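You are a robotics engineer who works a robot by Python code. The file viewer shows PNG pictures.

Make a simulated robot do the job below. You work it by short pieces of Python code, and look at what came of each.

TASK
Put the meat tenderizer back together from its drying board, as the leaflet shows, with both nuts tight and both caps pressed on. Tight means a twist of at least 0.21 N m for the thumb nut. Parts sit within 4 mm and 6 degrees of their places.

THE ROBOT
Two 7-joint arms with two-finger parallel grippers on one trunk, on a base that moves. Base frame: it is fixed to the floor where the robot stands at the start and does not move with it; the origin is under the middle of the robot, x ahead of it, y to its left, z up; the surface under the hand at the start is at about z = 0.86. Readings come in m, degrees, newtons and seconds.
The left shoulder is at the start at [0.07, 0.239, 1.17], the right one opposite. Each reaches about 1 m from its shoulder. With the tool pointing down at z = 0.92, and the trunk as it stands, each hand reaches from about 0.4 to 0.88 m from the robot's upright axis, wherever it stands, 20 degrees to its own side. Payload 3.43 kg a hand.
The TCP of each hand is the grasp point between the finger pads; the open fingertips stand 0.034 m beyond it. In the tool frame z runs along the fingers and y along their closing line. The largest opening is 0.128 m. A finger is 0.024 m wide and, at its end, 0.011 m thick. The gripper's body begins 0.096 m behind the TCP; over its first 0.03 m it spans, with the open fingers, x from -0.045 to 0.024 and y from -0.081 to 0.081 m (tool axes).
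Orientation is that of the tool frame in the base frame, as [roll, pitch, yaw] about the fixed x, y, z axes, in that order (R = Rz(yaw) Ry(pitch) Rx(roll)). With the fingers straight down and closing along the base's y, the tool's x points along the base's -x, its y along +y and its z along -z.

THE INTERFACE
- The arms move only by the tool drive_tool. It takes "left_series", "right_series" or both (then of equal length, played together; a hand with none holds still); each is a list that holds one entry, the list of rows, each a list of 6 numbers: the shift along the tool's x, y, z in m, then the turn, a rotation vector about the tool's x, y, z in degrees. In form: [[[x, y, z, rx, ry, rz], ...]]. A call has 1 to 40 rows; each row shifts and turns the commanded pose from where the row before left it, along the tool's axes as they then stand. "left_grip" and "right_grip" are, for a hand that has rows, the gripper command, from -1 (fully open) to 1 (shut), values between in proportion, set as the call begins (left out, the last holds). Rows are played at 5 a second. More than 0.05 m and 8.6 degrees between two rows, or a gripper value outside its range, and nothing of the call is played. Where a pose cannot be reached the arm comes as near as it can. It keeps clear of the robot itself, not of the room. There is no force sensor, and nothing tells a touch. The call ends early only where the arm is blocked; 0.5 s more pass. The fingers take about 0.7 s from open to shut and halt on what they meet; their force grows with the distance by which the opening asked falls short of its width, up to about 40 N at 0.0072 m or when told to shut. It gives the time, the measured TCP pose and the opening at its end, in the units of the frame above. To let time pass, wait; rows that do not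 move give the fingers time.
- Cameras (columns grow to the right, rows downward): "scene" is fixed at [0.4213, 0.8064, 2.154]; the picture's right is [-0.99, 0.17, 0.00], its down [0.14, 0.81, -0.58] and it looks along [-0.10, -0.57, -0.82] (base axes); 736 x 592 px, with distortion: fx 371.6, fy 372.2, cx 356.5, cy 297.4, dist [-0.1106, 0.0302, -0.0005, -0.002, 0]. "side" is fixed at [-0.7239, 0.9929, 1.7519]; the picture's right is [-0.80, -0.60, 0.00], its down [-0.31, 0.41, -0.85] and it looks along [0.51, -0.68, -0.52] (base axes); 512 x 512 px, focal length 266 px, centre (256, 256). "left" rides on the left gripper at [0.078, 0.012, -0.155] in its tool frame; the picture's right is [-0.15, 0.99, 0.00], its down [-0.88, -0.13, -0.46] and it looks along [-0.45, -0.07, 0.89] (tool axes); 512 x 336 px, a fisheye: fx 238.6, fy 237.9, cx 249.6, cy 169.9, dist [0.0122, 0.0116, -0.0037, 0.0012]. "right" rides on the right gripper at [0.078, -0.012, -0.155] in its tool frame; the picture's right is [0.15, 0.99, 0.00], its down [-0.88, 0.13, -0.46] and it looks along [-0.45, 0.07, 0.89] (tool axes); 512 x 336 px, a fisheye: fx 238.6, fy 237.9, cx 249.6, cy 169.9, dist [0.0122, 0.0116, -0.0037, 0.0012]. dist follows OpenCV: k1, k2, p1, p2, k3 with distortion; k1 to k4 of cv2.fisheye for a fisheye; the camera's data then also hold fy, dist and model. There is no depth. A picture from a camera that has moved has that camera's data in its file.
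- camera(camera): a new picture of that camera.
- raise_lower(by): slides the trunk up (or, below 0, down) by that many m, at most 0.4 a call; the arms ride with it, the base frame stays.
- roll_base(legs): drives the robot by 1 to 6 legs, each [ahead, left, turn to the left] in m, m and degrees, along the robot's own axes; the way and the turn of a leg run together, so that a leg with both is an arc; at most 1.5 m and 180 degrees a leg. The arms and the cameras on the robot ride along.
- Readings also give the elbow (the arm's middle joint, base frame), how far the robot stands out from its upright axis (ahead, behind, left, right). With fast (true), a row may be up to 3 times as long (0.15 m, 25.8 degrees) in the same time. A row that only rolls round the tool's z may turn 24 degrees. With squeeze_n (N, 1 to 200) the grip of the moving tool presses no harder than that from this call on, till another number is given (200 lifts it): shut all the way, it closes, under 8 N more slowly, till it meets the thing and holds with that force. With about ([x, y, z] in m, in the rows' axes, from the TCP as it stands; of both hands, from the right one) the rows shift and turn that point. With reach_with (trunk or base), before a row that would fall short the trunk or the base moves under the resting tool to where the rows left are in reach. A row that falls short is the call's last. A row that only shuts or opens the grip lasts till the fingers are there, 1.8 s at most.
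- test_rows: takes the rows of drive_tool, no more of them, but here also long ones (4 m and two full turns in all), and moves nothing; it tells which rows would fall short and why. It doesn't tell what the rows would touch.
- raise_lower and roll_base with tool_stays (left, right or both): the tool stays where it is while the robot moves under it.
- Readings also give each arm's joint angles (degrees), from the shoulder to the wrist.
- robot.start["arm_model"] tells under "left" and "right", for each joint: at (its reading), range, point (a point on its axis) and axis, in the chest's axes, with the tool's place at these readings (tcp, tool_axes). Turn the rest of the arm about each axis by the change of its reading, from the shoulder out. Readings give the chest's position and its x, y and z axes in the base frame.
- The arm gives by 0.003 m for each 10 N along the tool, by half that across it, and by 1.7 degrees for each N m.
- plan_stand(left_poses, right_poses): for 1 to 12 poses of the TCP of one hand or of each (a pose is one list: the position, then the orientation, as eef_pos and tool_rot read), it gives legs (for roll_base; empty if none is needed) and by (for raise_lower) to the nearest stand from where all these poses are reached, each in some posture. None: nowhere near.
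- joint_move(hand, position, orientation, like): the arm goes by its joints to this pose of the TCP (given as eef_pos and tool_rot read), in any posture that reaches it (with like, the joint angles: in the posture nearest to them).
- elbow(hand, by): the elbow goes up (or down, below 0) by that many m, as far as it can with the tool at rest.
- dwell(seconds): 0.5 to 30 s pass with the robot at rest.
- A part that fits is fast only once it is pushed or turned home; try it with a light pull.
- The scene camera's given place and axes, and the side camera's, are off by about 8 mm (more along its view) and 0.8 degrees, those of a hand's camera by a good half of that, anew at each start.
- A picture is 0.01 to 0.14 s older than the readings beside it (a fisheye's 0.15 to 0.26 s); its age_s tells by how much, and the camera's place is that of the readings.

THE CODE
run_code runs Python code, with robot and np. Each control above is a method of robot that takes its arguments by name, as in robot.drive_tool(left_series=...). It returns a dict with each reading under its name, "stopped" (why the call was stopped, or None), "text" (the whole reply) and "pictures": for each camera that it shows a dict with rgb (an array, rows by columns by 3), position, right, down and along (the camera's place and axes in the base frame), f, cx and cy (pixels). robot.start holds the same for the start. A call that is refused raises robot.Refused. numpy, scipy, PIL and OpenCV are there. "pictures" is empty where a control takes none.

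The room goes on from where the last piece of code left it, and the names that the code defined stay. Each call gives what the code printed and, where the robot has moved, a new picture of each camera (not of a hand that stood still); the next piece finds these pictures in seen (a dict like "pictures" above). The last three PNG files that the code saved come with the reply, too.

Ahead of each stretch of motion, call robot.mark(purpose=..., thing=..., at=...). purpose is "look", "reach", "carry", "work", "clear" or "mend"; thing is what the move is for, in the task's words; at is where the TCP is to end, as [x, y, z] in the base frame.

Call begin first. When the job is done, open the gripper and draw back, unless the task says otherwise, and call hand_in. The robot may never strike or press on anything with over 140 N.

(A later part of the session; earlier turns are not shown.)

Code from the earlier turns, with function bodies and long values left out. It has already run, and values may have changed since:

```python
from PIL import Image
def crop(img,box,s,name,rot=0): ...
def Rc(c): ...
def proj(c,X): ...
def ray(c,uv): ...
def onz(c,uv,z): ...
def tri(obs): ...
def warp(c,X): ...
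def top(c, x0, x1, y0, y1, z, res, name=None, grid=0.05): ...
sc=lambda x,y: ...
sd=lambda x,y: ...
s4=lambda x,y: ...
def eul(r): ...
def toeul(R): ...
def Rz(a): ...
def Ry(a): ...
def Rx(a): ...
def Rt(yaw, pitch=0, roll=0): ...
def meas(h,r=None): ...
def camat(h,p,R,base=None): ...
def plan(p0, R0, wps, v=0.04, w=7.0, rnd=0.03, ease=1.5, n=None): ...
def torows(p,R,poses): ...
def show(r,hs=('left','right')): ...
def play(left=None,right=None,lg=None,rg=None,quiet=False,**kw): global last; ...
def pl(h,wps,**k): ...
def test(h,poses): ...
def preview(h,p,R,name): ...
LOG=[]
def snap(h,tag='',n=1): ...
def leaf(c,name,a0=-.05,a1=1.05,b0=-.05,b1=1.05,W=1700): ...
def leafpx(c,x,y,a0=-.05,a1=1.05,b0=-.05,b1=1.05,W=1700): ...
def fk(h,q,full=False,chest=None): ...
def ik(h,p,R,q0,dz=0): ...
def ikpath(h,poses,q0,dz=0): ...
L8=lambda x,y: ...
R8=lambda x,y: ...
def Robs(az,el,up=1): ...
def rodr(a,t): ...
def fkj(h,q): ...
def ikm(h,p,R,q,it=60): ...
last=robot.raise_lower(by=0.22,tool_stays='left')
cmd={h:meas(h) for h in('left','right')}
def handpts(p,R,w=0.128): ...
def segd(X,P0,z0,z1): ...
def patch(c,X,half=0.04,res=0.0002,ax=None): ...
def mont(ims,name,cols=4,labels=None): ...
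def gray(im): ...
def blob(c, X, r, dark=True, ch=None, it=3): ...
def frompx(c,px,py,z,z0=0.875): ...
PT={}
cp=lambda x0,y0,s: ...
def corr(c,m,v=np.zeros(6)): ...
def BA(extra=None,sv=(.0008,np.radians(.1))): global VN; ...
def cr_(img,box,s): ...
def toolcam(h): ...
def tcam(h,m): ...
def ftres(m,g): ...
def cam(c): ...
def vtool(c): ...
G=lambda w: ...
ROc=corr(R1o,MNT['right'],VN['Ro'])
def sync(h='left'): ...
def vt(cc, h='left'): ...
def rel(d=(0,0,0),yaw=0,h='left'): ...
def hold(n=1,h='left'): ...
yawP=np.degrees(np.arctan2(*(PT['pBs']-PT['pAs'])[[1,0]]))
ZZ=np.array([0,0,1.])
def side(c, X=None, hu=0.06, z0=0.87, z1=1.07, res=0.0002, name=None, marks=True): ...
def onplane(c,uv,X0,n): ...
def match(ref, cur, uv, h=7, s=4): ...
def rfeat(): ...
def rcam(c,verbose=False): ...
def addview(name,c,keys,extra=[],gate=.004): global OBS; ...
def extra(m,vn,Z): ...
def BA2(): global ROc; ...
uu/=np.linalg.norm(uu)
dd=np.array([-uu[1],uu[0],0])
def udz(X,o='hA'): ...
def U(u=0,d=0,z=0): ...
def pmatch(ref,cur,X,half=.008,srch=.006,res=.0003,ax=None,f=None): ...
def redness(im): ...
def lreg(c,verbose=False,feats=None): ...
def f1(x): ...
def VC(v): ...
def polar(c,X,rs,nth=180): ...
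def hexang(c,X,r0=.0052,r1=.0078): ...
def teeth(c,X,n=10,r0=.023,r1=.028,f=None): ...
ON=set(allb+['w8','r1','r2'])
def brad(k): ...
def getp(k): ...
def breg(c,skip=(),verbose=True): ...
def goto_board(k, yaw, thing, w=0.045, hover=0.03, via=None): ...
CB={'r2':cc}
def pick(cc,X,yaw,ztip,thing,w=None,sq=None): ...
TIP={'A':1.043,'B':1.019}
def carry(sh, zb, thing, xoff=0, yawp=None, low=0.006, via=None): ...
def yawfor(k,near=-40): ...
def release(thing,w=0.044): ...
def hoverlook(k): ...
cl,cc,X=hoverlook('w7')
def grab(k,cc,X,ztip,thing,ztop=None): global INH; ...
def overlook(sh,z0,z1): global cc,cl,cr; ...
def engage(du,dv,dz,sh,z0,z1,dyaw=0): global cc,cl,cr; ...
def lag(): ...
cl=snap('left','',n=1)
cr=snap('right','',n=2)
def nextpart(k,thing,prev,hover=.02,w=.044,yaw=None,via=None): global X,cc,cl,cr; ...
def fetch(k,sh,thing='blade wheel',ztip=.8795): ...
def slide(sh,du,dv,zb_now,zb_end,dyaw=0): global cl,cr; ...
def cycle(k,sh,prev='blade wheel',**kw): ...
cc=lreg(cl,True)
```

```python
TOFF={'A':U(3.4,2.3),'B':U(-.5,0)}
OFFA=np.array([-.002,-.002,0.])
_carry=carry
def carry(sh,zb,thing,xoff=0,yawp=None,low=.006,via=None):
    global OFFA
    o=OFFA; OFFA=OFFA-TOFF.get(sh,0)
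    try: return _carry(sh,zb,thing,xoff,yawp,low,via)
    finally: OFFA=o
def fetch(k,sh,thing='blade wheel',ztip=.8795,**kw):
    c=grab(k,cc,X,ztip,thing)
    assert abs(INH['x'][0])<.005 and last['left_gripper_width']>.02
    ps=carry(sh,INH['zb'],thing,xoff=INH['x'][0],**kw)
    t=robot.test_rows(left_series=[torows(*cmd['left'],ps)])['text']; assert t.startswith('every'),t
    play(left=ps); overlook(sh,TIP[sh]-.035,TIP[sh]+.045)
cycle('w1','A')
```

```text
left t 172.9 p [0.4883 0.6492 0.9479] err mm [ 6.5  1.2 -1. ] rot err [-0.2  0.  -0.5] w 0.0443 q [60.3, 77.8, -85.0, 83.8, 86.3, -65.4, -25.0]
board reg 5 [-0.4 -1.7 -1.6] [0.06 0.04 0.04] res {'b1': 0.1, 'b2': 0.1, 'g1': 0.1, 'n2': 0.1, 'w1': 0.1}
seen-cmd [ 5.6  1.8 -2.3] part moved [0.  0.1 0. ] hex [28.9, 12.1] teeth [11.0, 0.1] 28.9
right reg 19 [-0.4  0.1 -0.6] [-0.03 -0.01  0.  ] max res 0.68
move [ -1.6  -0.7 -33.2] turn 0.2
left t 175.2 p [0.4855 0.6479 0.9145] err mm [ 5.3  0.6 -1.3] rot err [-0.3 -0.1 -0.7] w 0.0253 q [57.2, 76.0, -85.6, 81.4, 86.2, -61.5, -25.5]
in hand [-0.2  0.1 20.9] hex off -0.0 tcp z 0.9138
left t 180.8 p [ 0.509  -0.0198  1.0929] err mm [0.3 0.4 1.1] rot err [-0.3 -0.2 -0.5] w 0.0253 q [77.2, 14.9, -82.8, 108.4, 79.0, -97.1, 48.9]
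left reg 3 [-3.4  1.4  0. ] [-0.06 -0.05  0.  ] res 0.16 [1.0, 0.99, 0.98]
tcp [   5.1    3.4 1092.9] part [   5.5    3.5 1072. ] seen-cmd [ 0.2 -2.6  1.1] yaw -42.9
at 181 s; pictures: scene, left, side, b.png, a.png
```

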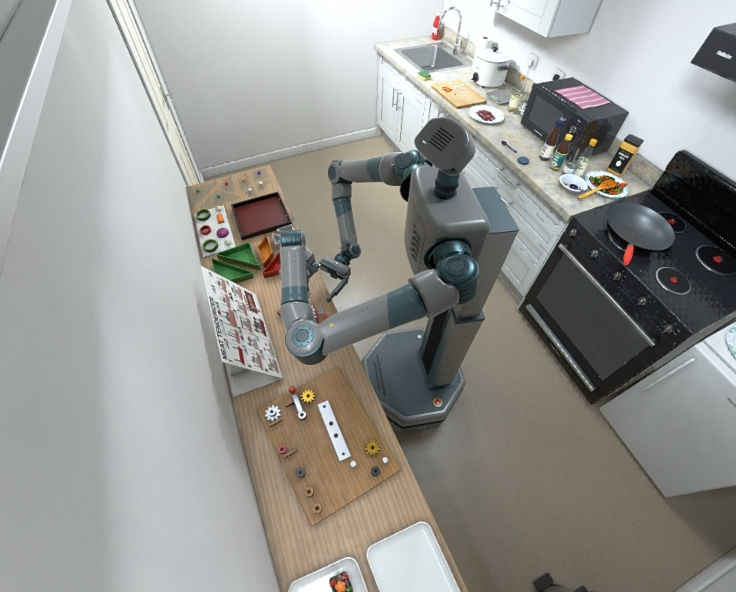

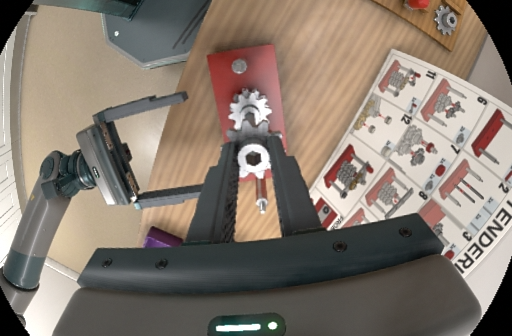

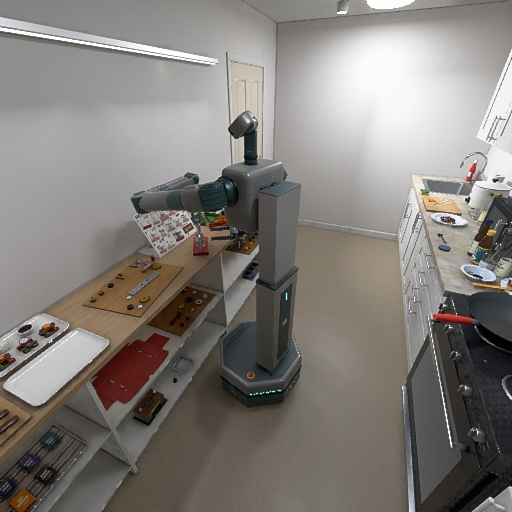

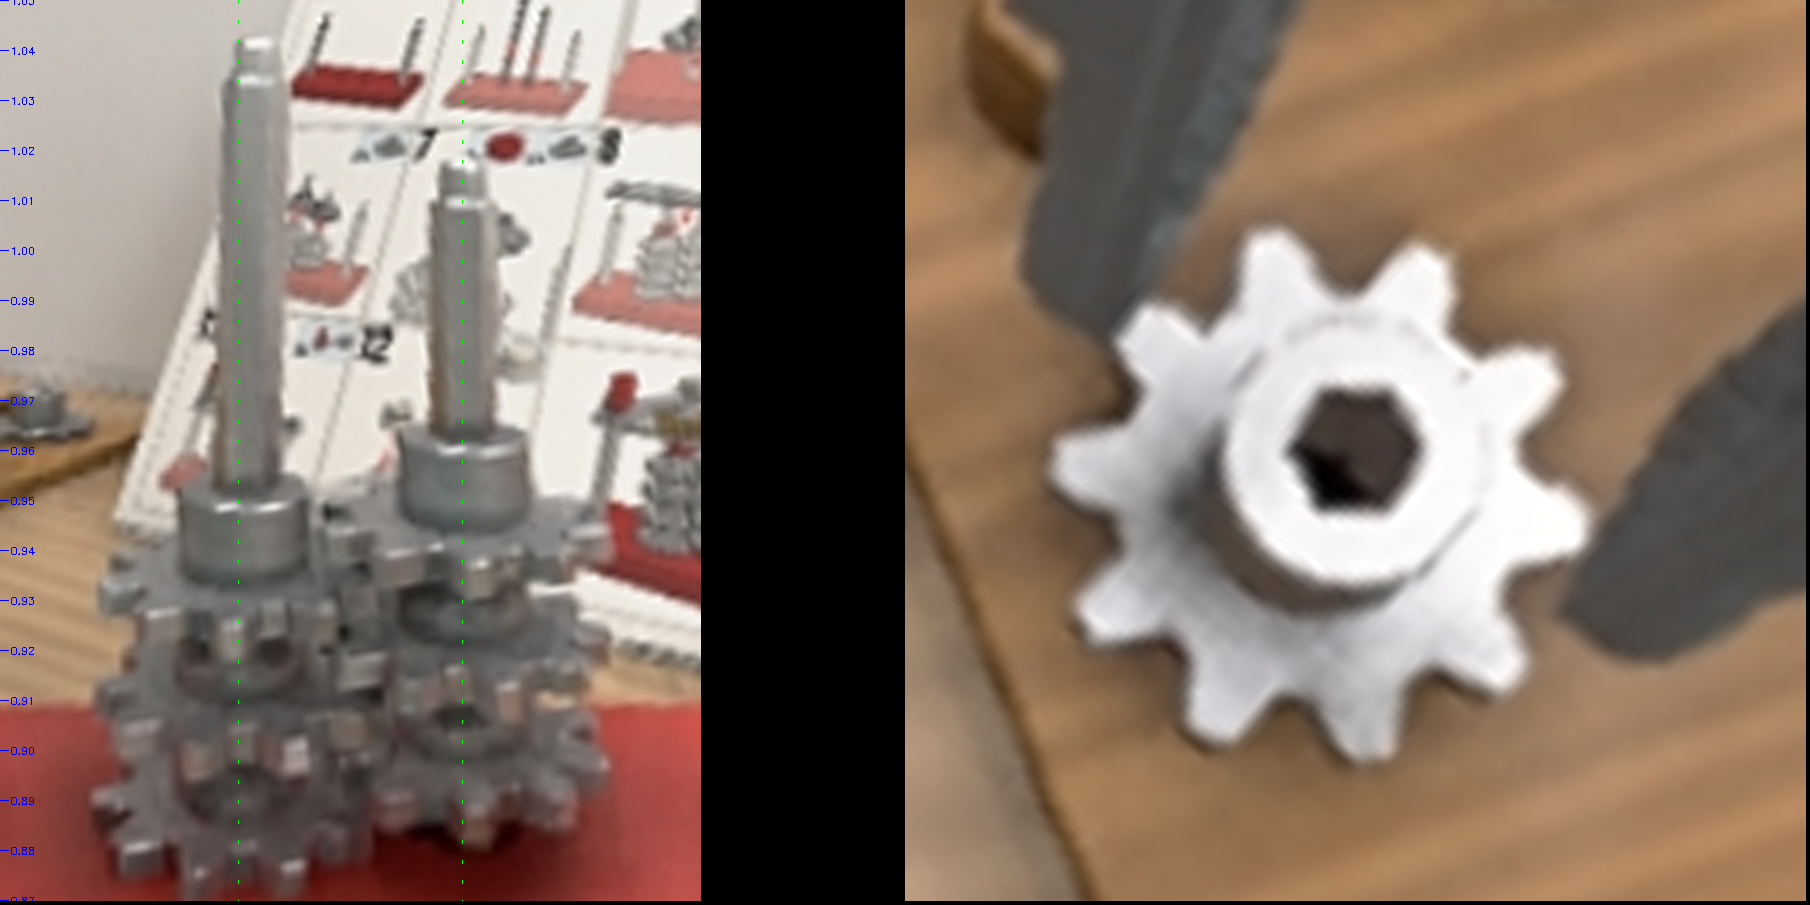

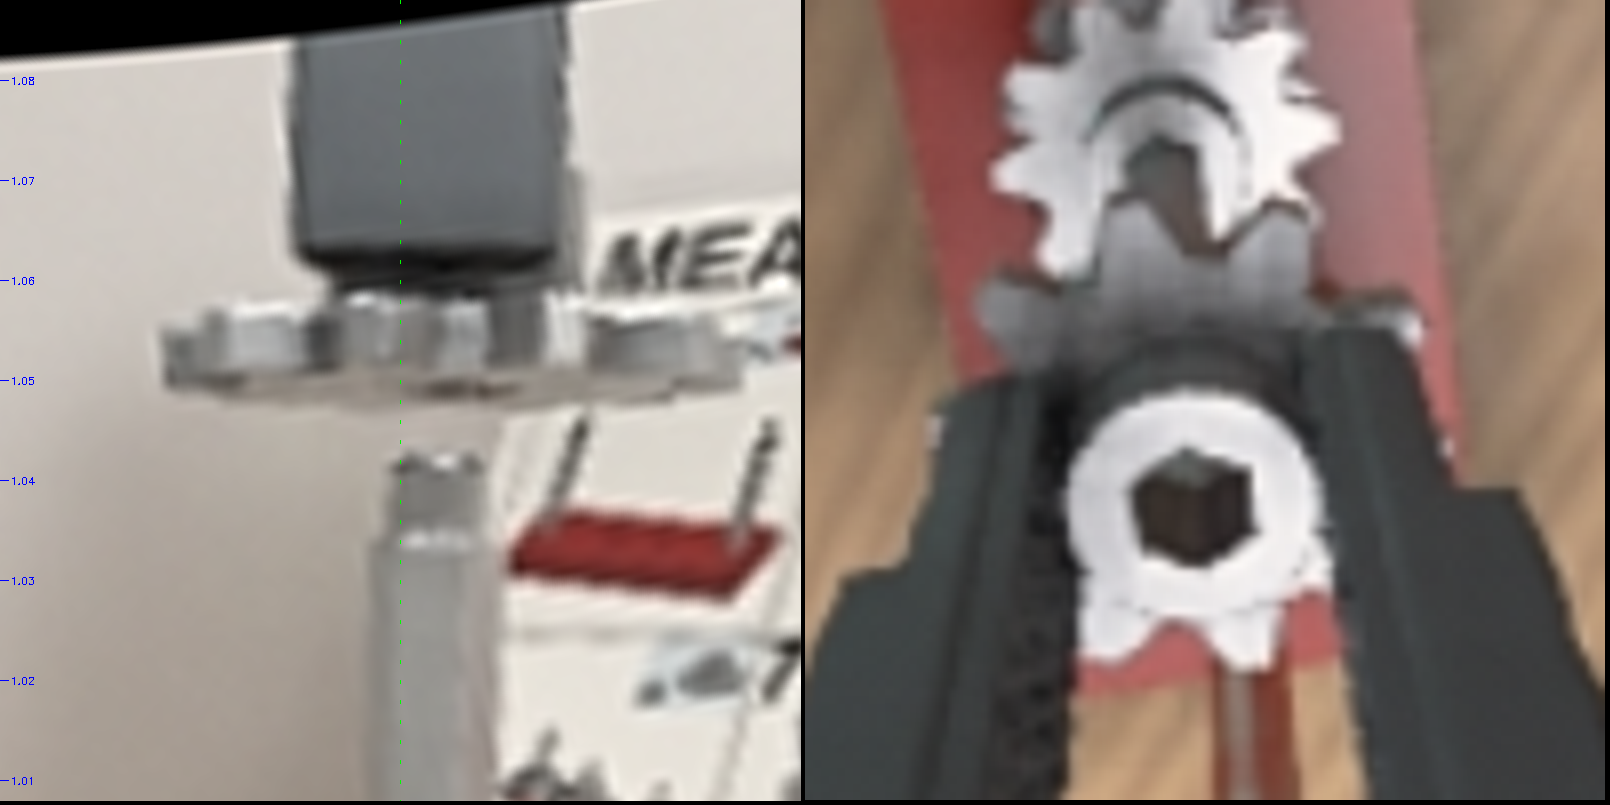

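```python
def slide(sh,du,dv,zb_now,zb_end,dyaw=0,su=0,sd=0):
    global cl,cr,cc
    z0=cmd['left'][0][2]; d1=(zb_now-(TIP[sh]-.009-.011))*1e3
    play(left=pl('left',[rel(U(du,dv,-2.5),dyaw),rel(U(du,dv,-d1),dyaw)],v=0.006,rnd=.002))
    ok=lag()<4
    if ok:
        zt=max(z0-(zb_now-zb_end),TIP[sh]-.096+.003); dz=(zt-cmd['left'][0][2])*1e3
        play(left=pl('left',[rel(U(su,sd,dz*.5)),rel(U(su,sd,dz))],v=0.014,ease=2,rnd=.01))
    else: print('NOT SLIDING')
    cl=snap('left','',n=2);cr=snap('right','',n=2); cc=lreg(cl,True)
    p,R=vt(cc); print('part',udz(p+R@INH['x'],'h'+sh))
    mont([side(cr,hu=.07,z0=.87,z1=1.07,res=.0002)]+[patch(cc,PT['h'+s]*[1,1,0]+[0,0,TIP[s]],.015,.00005,ax=(uu,-dd)) for s in 'AB'],'s%d.png'%len(LOG),3)
    return ok and lag()<4
slide('A',-1.6,-1.1,1.0493,.9535,su=-3.6,sd=-2.2)
```

```text
left t 182.3 p [ 0.5053 -0.0195  1.0639] err mm [-1.5  0.4 -1.6] rot err [-0.1 -0.1 -0.5] w 0.0253 q [75.0, 15.1, -85.4, 108.0, 76.1, -94.8, 48.6]
left t 183.9 p [ 0.5024 -0.0186  0.9963] err mm [-0.2  0.5  0.3] rot err [-0.1 -0.1 -0.4] w 0.0253 q [69.6, 15.0, -89.1, 105.2, 69.5, -90.7, 46.7]
left reg 3 [-1.7  1.9 -3.1] [-0.01 -0.13 -0.05] res 0.35 [0.99, 0.98, 0.96]
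part [ -0.3   0.8 978.4]
at 184 s; pictures: scene, right, left, side
```

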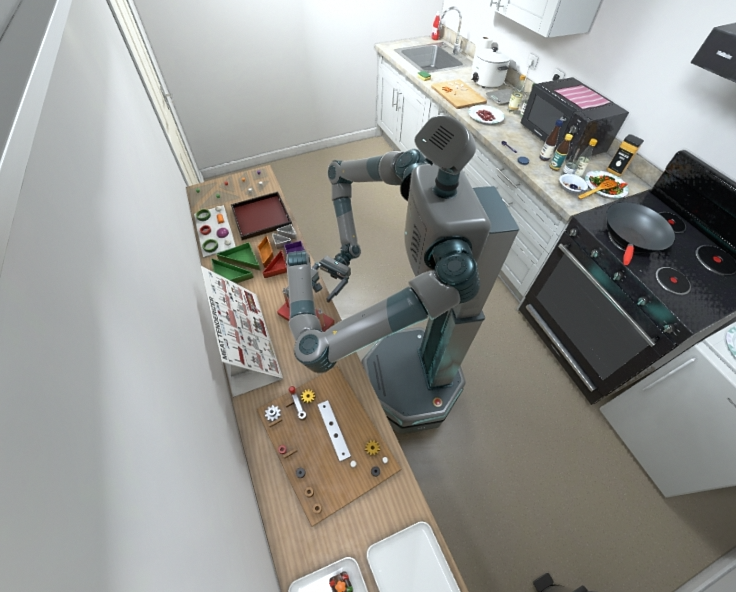

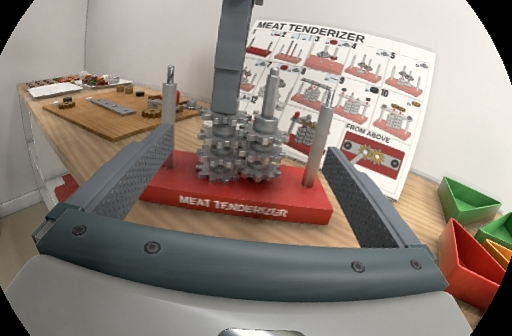

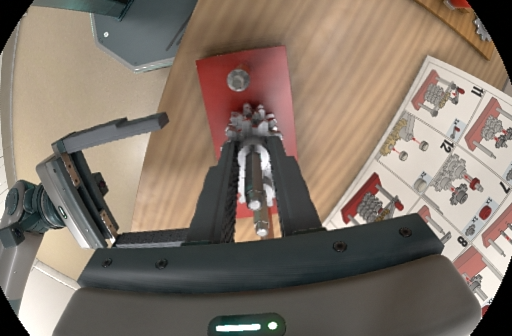

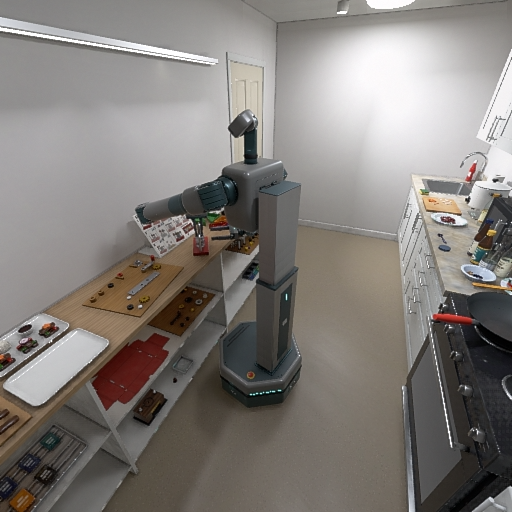

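```python
mont([side(cr,hu=.07,z0=.87,z1=1.07,res=.0002)]+[patch(cc,PT['h'+s]*[1,1,0]+[0,0,TIP[s]],.015,.00005,ax=(uu,-dd)) for s in 'AB'],'a.png',3)
# leaflet's left edge and the wall
c_=VC('SC'); 
wl=[onz(c_,s4(213,588),.865),onz(c_,s4(345,1150),.865)]; print('wall foot',wl)
lb=tri([(c_,sc(650,862)),(ROc,np.array([80+497/4-.5,503/4-.5]))]); lt=tri([(c_,sc(222,748)),(ROc,np.array([80+706/4-.5,80/4-.5]))]); print(lb,lt)
wn=np.cross(wl[1]-wl[0],ZZ); wn/=np.linalg.norm(wn)
def clear(p,yaw,w=.044):
    R=Rt(yaw); pts=[[x,y,z] for x in np.linspace(-.047,.026,5) for y in np.linspace(-.083,.083,9) for z in(-.096,-.13,-.16,-.19)]+[[.105,y,z] for y in(-.03,.05) for z in(-.135,-.18)]
    Xs=p+np.array(pts)@R.T; E=np.linspace(lb[0],lt[0],40)
    return round(np.linalg.norm(Xs[:,None]-E[None],axis=2).min(),3),round(((wl[0]-Xs)@wn).min(),3)
for k,ys in(('w8',(-76,-16,44,-136)),('r1',(-46,-69,-106)),('g2',(-11.7,-71.7))):
    print(k,[(y,clear(PT[k]*[1,1,0]+[0,0,.91],y)) for y in ys])
```

```text
wall foot [array([0.8084, 0.2621, 0.865 ]), array([0.6991, 0.7314, 0.865 ])]
(array([0.6245, 0.2122, 0.8634]), [array([-0., -0.]), array([-0.,  0.])]) (array([0.7699, 0.2532, 1.1268]), [array([0.1, 0.1]), array([ 0.2, -0.1])])
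w8 [(-76, (np.float64(0.07), np.float64(0.038))), (-16, (np.float64(0.026), np.float64(0.041))), (44, (np.float64(0.034), np.float64(0.039))), (-136, (np.float64(0.025), np.float64(0.006)))]
r1 [(-46, (np.float64(0.176), np.float64(0.025))), (-69, (np.float64(0.203), np.float64(0.031))), (-106, (np.float64(0.168), np.float64(0.025)))]
g2 [(-11.7, (np.float64(0.118), np.float64(0.18))), (-71.7, (np.float64(0.086), np.float64(0.171)))]
at 184 s; pictures: none, as the robot has not moved
```

View /workdir/runs/start0/a.png

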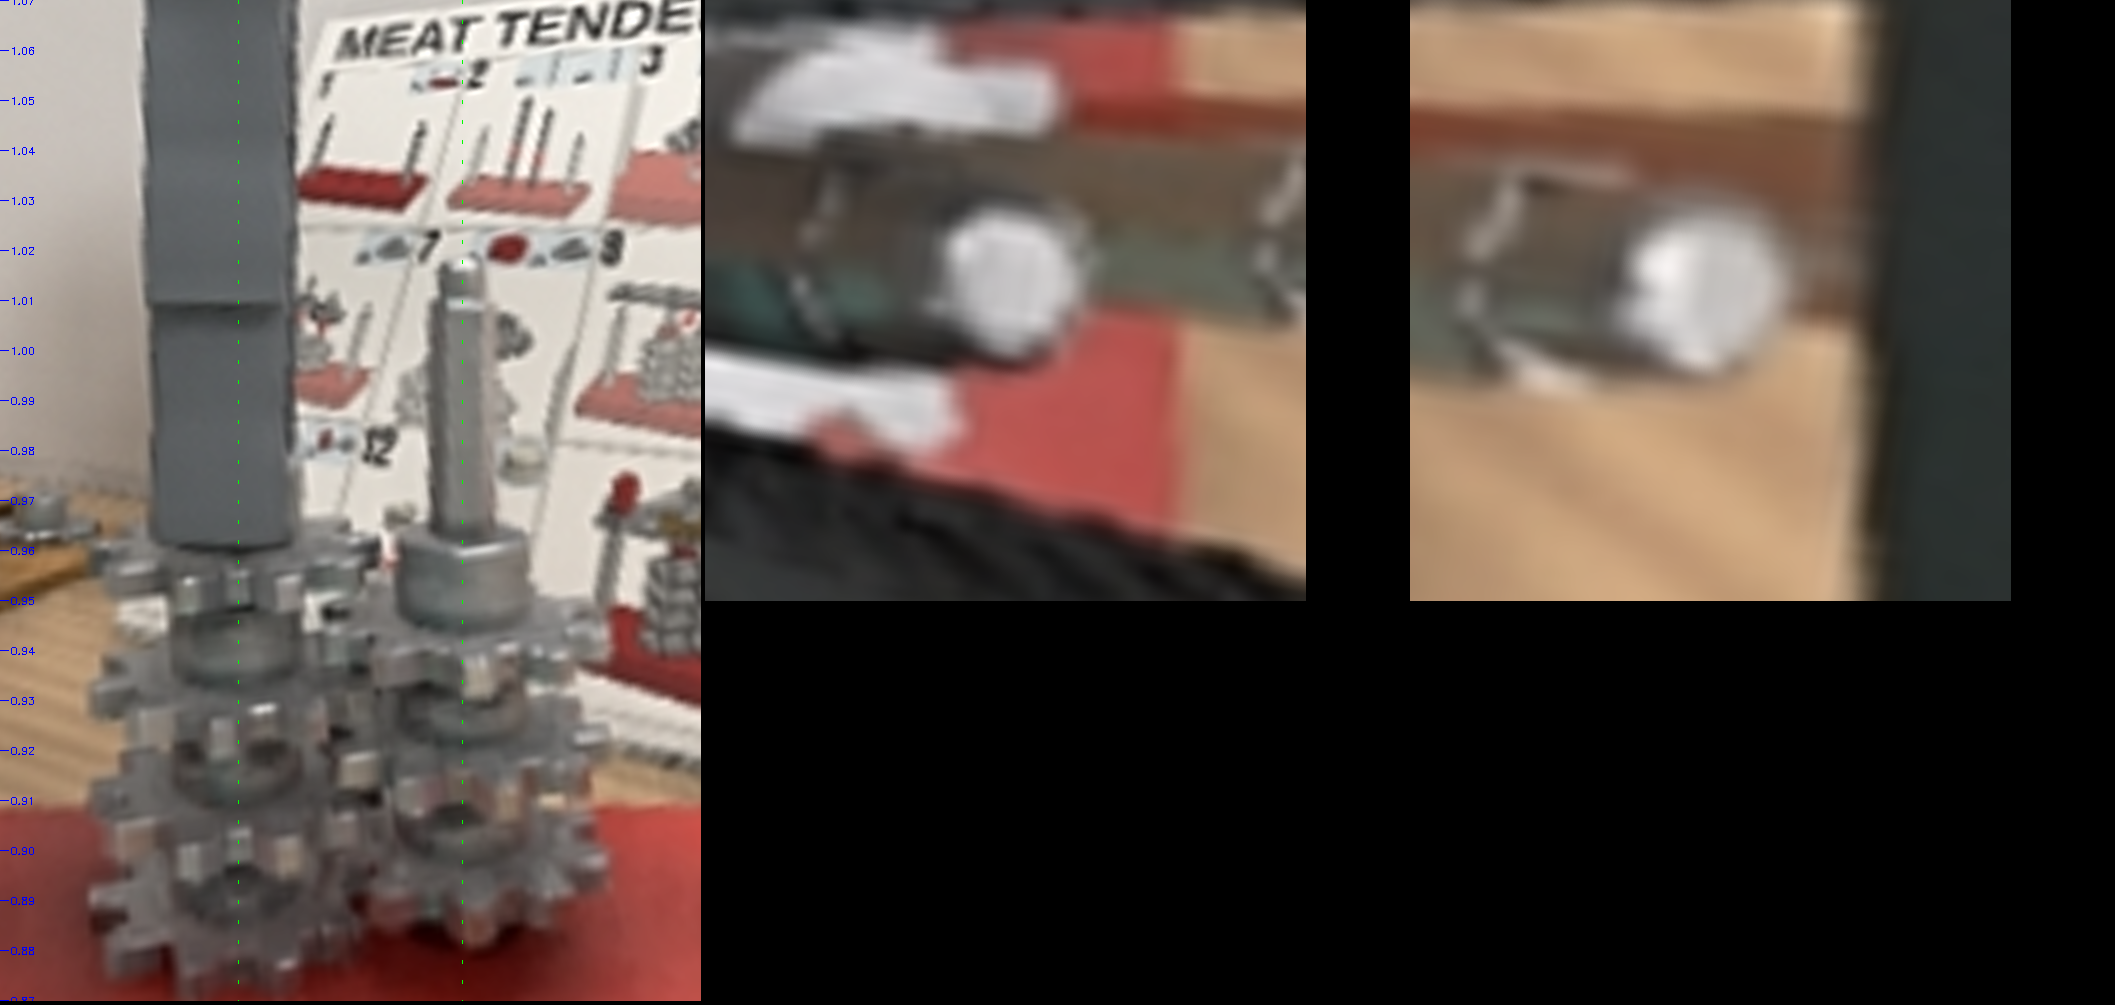

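```python
TOFF={'A':U(0,.7),'B':U(0,.4)}; OFFA=np.array([-.0012,-.0023,0.0003])
nextpart('r1','red spacer','blade wheel',hover=.022,yaw=-58)
```

```text
left t 189.4 p [0.6324 0.476  0.9386] err mm [ 1.3  0.5 -1.6] rot err [ 0.1 -0.1 -0.8] w 0.0442 q [66.4, 55.0, -84.5, 77.4, 79.5, -73.3, -35.4]
board reg 7 [ 0.1 -0.2  0.3] [ 0.05 -0.04  0.05] res {'b1': 0.3, 'b2': 0.0, 'b3': 0.2, 'b4': 0.1, 'g1': 0.1, 'n1': 0.3, 'r1': 0.0}
seen-cmd [ 2.3 -0.7 -2. ] part moved [-0.  0.  0.] hex [13.4, 5.5] teeth  14.0
right reg 19 [ 0.1  0.8 -0.7] [ 0.03 -0.04  0.01] max res 0.64
at 189 s; pictures: scene, right, left, side, a.png
```

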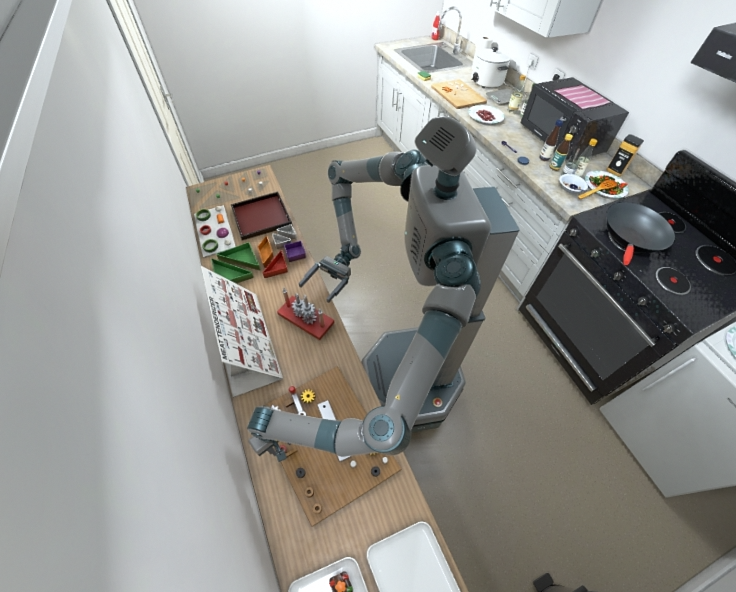

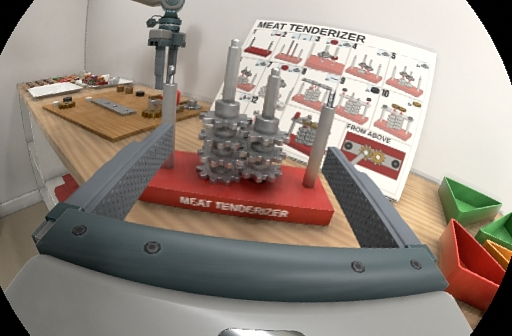

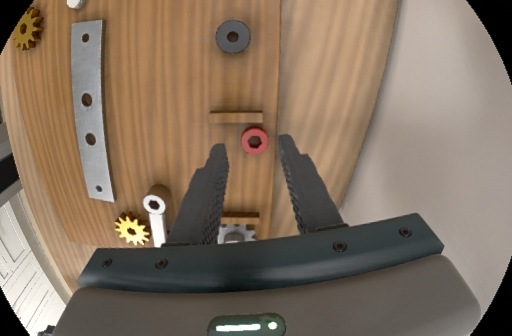

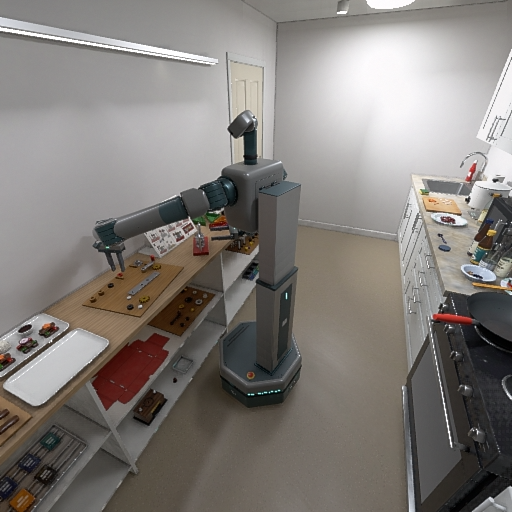

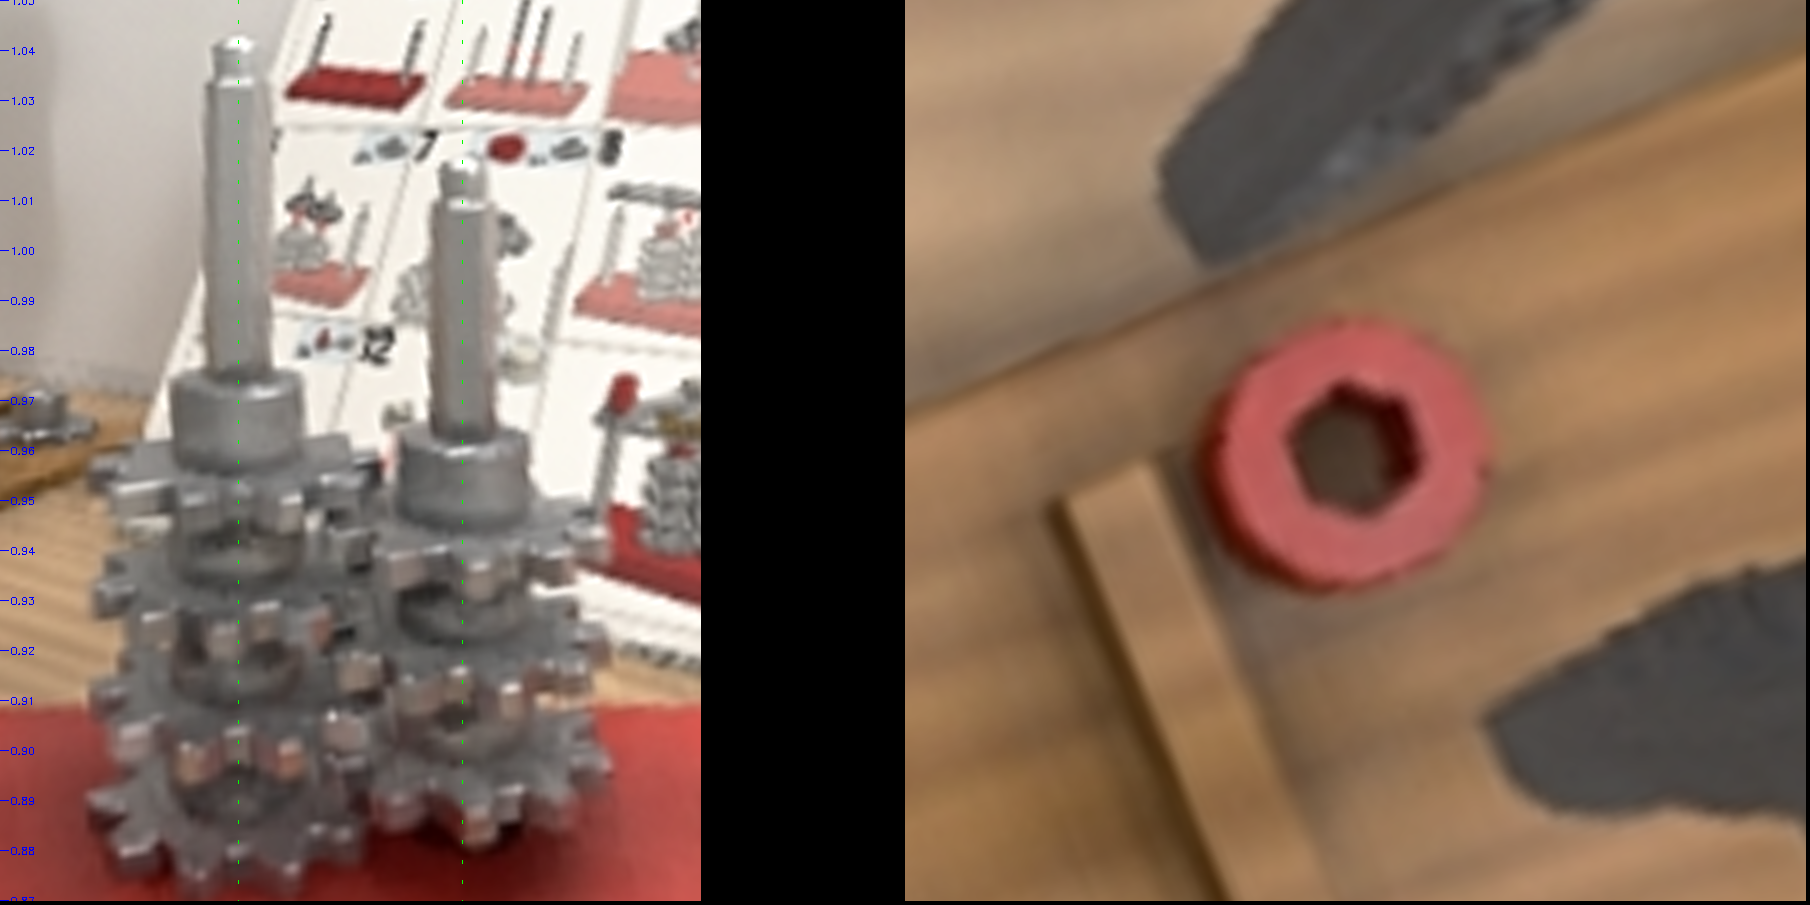

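View /workdir/runs/start0/a.png

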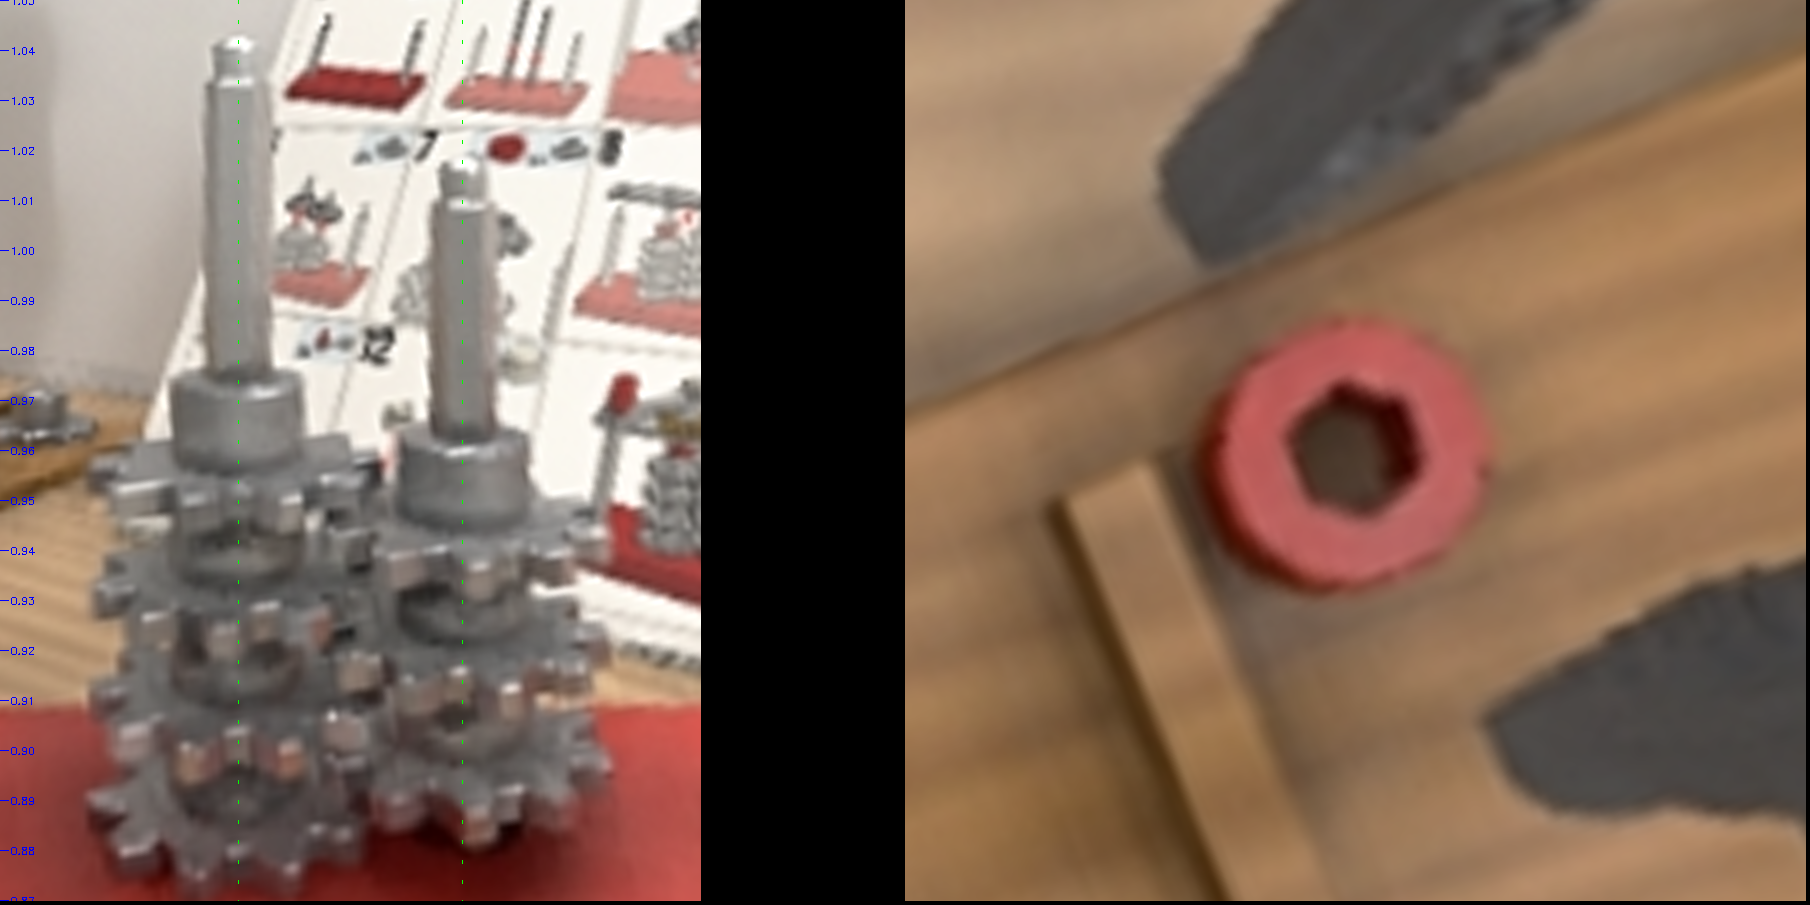

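```python
CB['r1']=cc
def grab(k,cc,X,ztip,thing,yaw=None):
    global INH
    c=pick(cc,X,yawfor(k) if yaw is None else yaw,ztip,thing)
    r=play(left=hold(1),lg=1); ON.discard(k)
    c=snap('left','holding '+k); cc=breg(c,verbose=False); p,R=vt(cc)
    uv,Y=blob(cc,X,brad(k),ch=0 if k[0]=='r' else None,it=4); x=R.T@(Y-p); h=hexang(cc,Y)[0]
    yaw=np.degrees(np.arctan2(-R[1,0],-R[0,0])); dh=(h-yaw+30)%60-30
    print('in hand',np.round(x*1e3,1),'hex off',round(dh,1),'tcp z',round(p[2],4))
    INH=dict(x=x,zb=p[2]-.871,c=c,cc=cc,dh=dh); return c
def carryto(sh,thing,**kw):
    ps=carry(sh,INH['zb'],thing,xoff=INH['x'][0],**kw)
    t=robot.test_rows(left_series=[torows(*cmd['left'],ps)])['text']; assert t.startswith('every'),t
    play(left=ps); overlook(sh,TIP[sh]-.035,TIP[sh]+.045)
grab('r1',cc,X,.874,'red spacer',yaw=-58)
assert abs(INH['dh']-11.7)<4 and last['left_gripper_width']>.02
carryto('A','red spacer',yawp=yawP-11.5)
```

```text
move [  1.7   1.7 -30.2] turn 0.6
left t 191.1 p [0.6353 0.477  0.9077] err mm [ 2.5 -0.2 -2.3] rot err [ 0.  -0.  -0.6] w 0.0249 q [63.9, 53.0, -84.4, 73.4, 79.0, -70.8, -36.6]
in hand [ 2.1  0.4 25.7] hex off 11.2 tcp z 0.9079
left t 195.9 p [ 0.5056 -0.0194  1.086 ] err mm [-0.1  1.2  0.4] rot err [-0.1 -0.1 -0.6] w 0.0249 q [77.4, 15.0, -84.5, 108.6, 78.9, -95.7, 37.6]
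left reg 3 [-1.9  1.8  0.1] [-0.06 -0.1  -0.05] res 0.22 [1.0, 0.99, 0.97]
tcp [   2.5    1.2 1084.3] part [   0.7    2.1 1058.7] seen-cmd [-0.2 -2.  -1.2] yaw -54.6
at 196 s; pictures: scene, right, left, side, a.png
```

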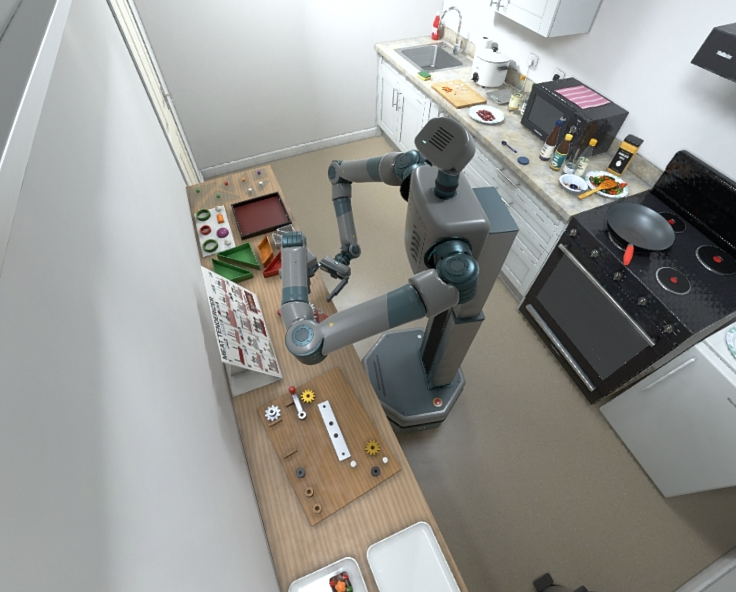

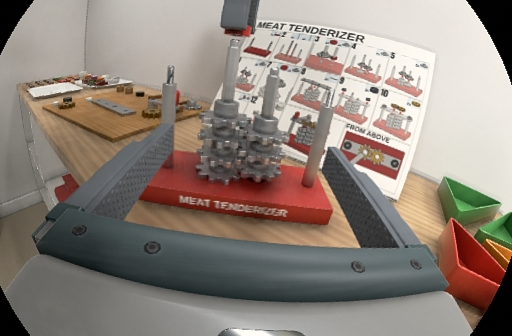

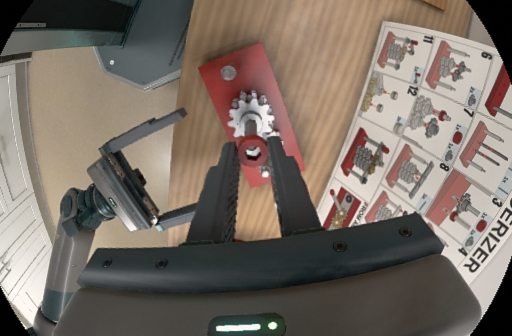

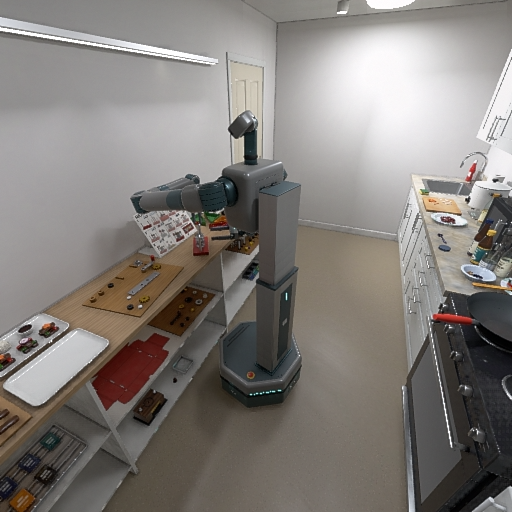

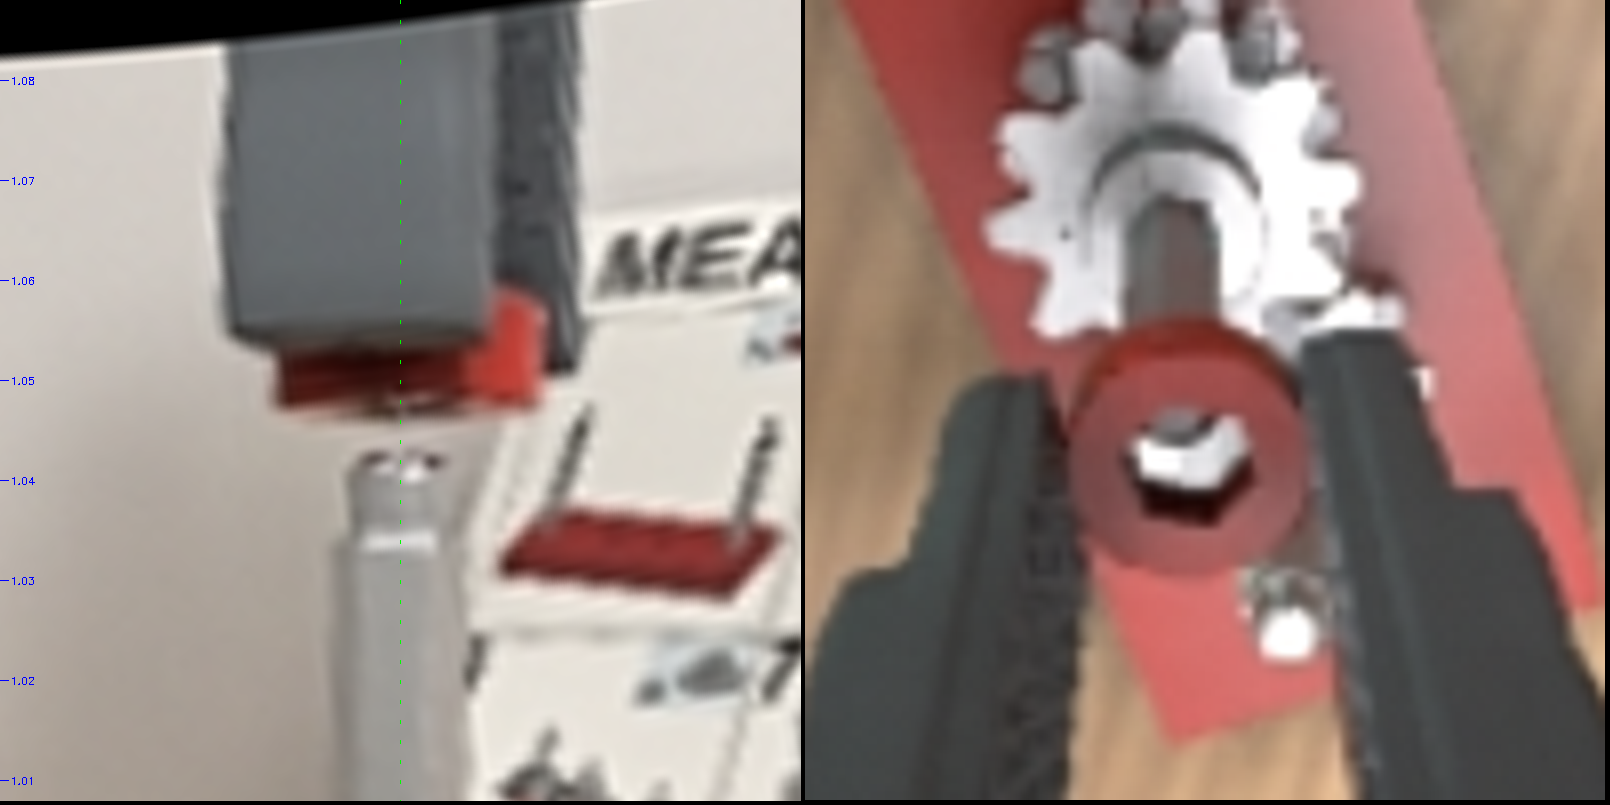

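```python
_mont=mont
def mont(ims,name,cols=4,labels=None):
    if len(ims)<=cols and not labels:
        h=max(i.shape[0] for i in ims); M=np.concatenate([np.pad(i,((0,h-i.shape[0]),(0,4),(0,0))) for i in ims],1); Image.fromarray(M).save(name)
    else: _mont(ims,name,cols,labels)
def look2(name='a.png',z0=.93):
    mont([side(cr,hu=.07,z0=z0,z1=1.07,res=.0002)]+[patch(cc,PT['h'+s]*[1,1,0]+[0,0,TIP[s]],.0125,.00005,ax=(uu,-dd)) for s in 'AB'],name,3)
def slide(sh,du,dv,zb_now,zb_end,dyaw=0,su=0,sd=0):
    global cl,cr,cc
    z0=cmd['left'][0][2]; d1=(zb_now-(TIP[sh]-.009-.011))*1e3
    play(left=pl('left',[rel(U(du,dv,-2.5),dyaw),rel(U(du,dv,-d1),dyaw)],v=0.006,rnd=.002))
    ok=lag()<4
    if ok:
        zt=max(z0-(zb_now-zb_end),TIP[sh]-.096+.003); dz=(zt-cmd['left'][0][2])*1e3
        play(left=pl('left',[rel(U(su,sd,dz*.5)),rel(U(su,sd,dz))],v=0.014,ease=2,rnd=.01))
    else: print('NOT SLIDING')
    cl=snap('left','',n=2);cr=snap('right','',n=2); cc=lreg(cl,True)
    p,R=vt(cc); print('part',udz(p+R@INH['x'],'h'+sh)); look2()
    return ok and lag()<4
slide('A',-1.0,-1.6,1.0474,.9755,su=0,sd=-.7)
```

```text
left t 197.4 p [ 0.503  -0.0191  1.0586] err mm [-0.9  2.  -2.6] rot err [-0.1 -0.1 -0.6] w 0.0249 q [75.4, 15.1, -86.0, 108.2, 76.3, -94.3, 37.4]
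left t 198.8 p [ 0.5016 -0.0189  1.0119] err mm [-1.8  2.7 -1.8] rot err [-0.1 -0.2 -0.5] w 0.0249 q [71.6, 15.0, -88.6, 106.4, 71.6, -91.6, 36.2]
left reg 3 [ 0.   2.2 -2.3] [-0.   -0.08 -0.04] res 0.29 [1.0, 0.99, 0.96]
part [ -2.1   0.6 990.7]
at 199 s; pictures: scene, left, side, a.png
```

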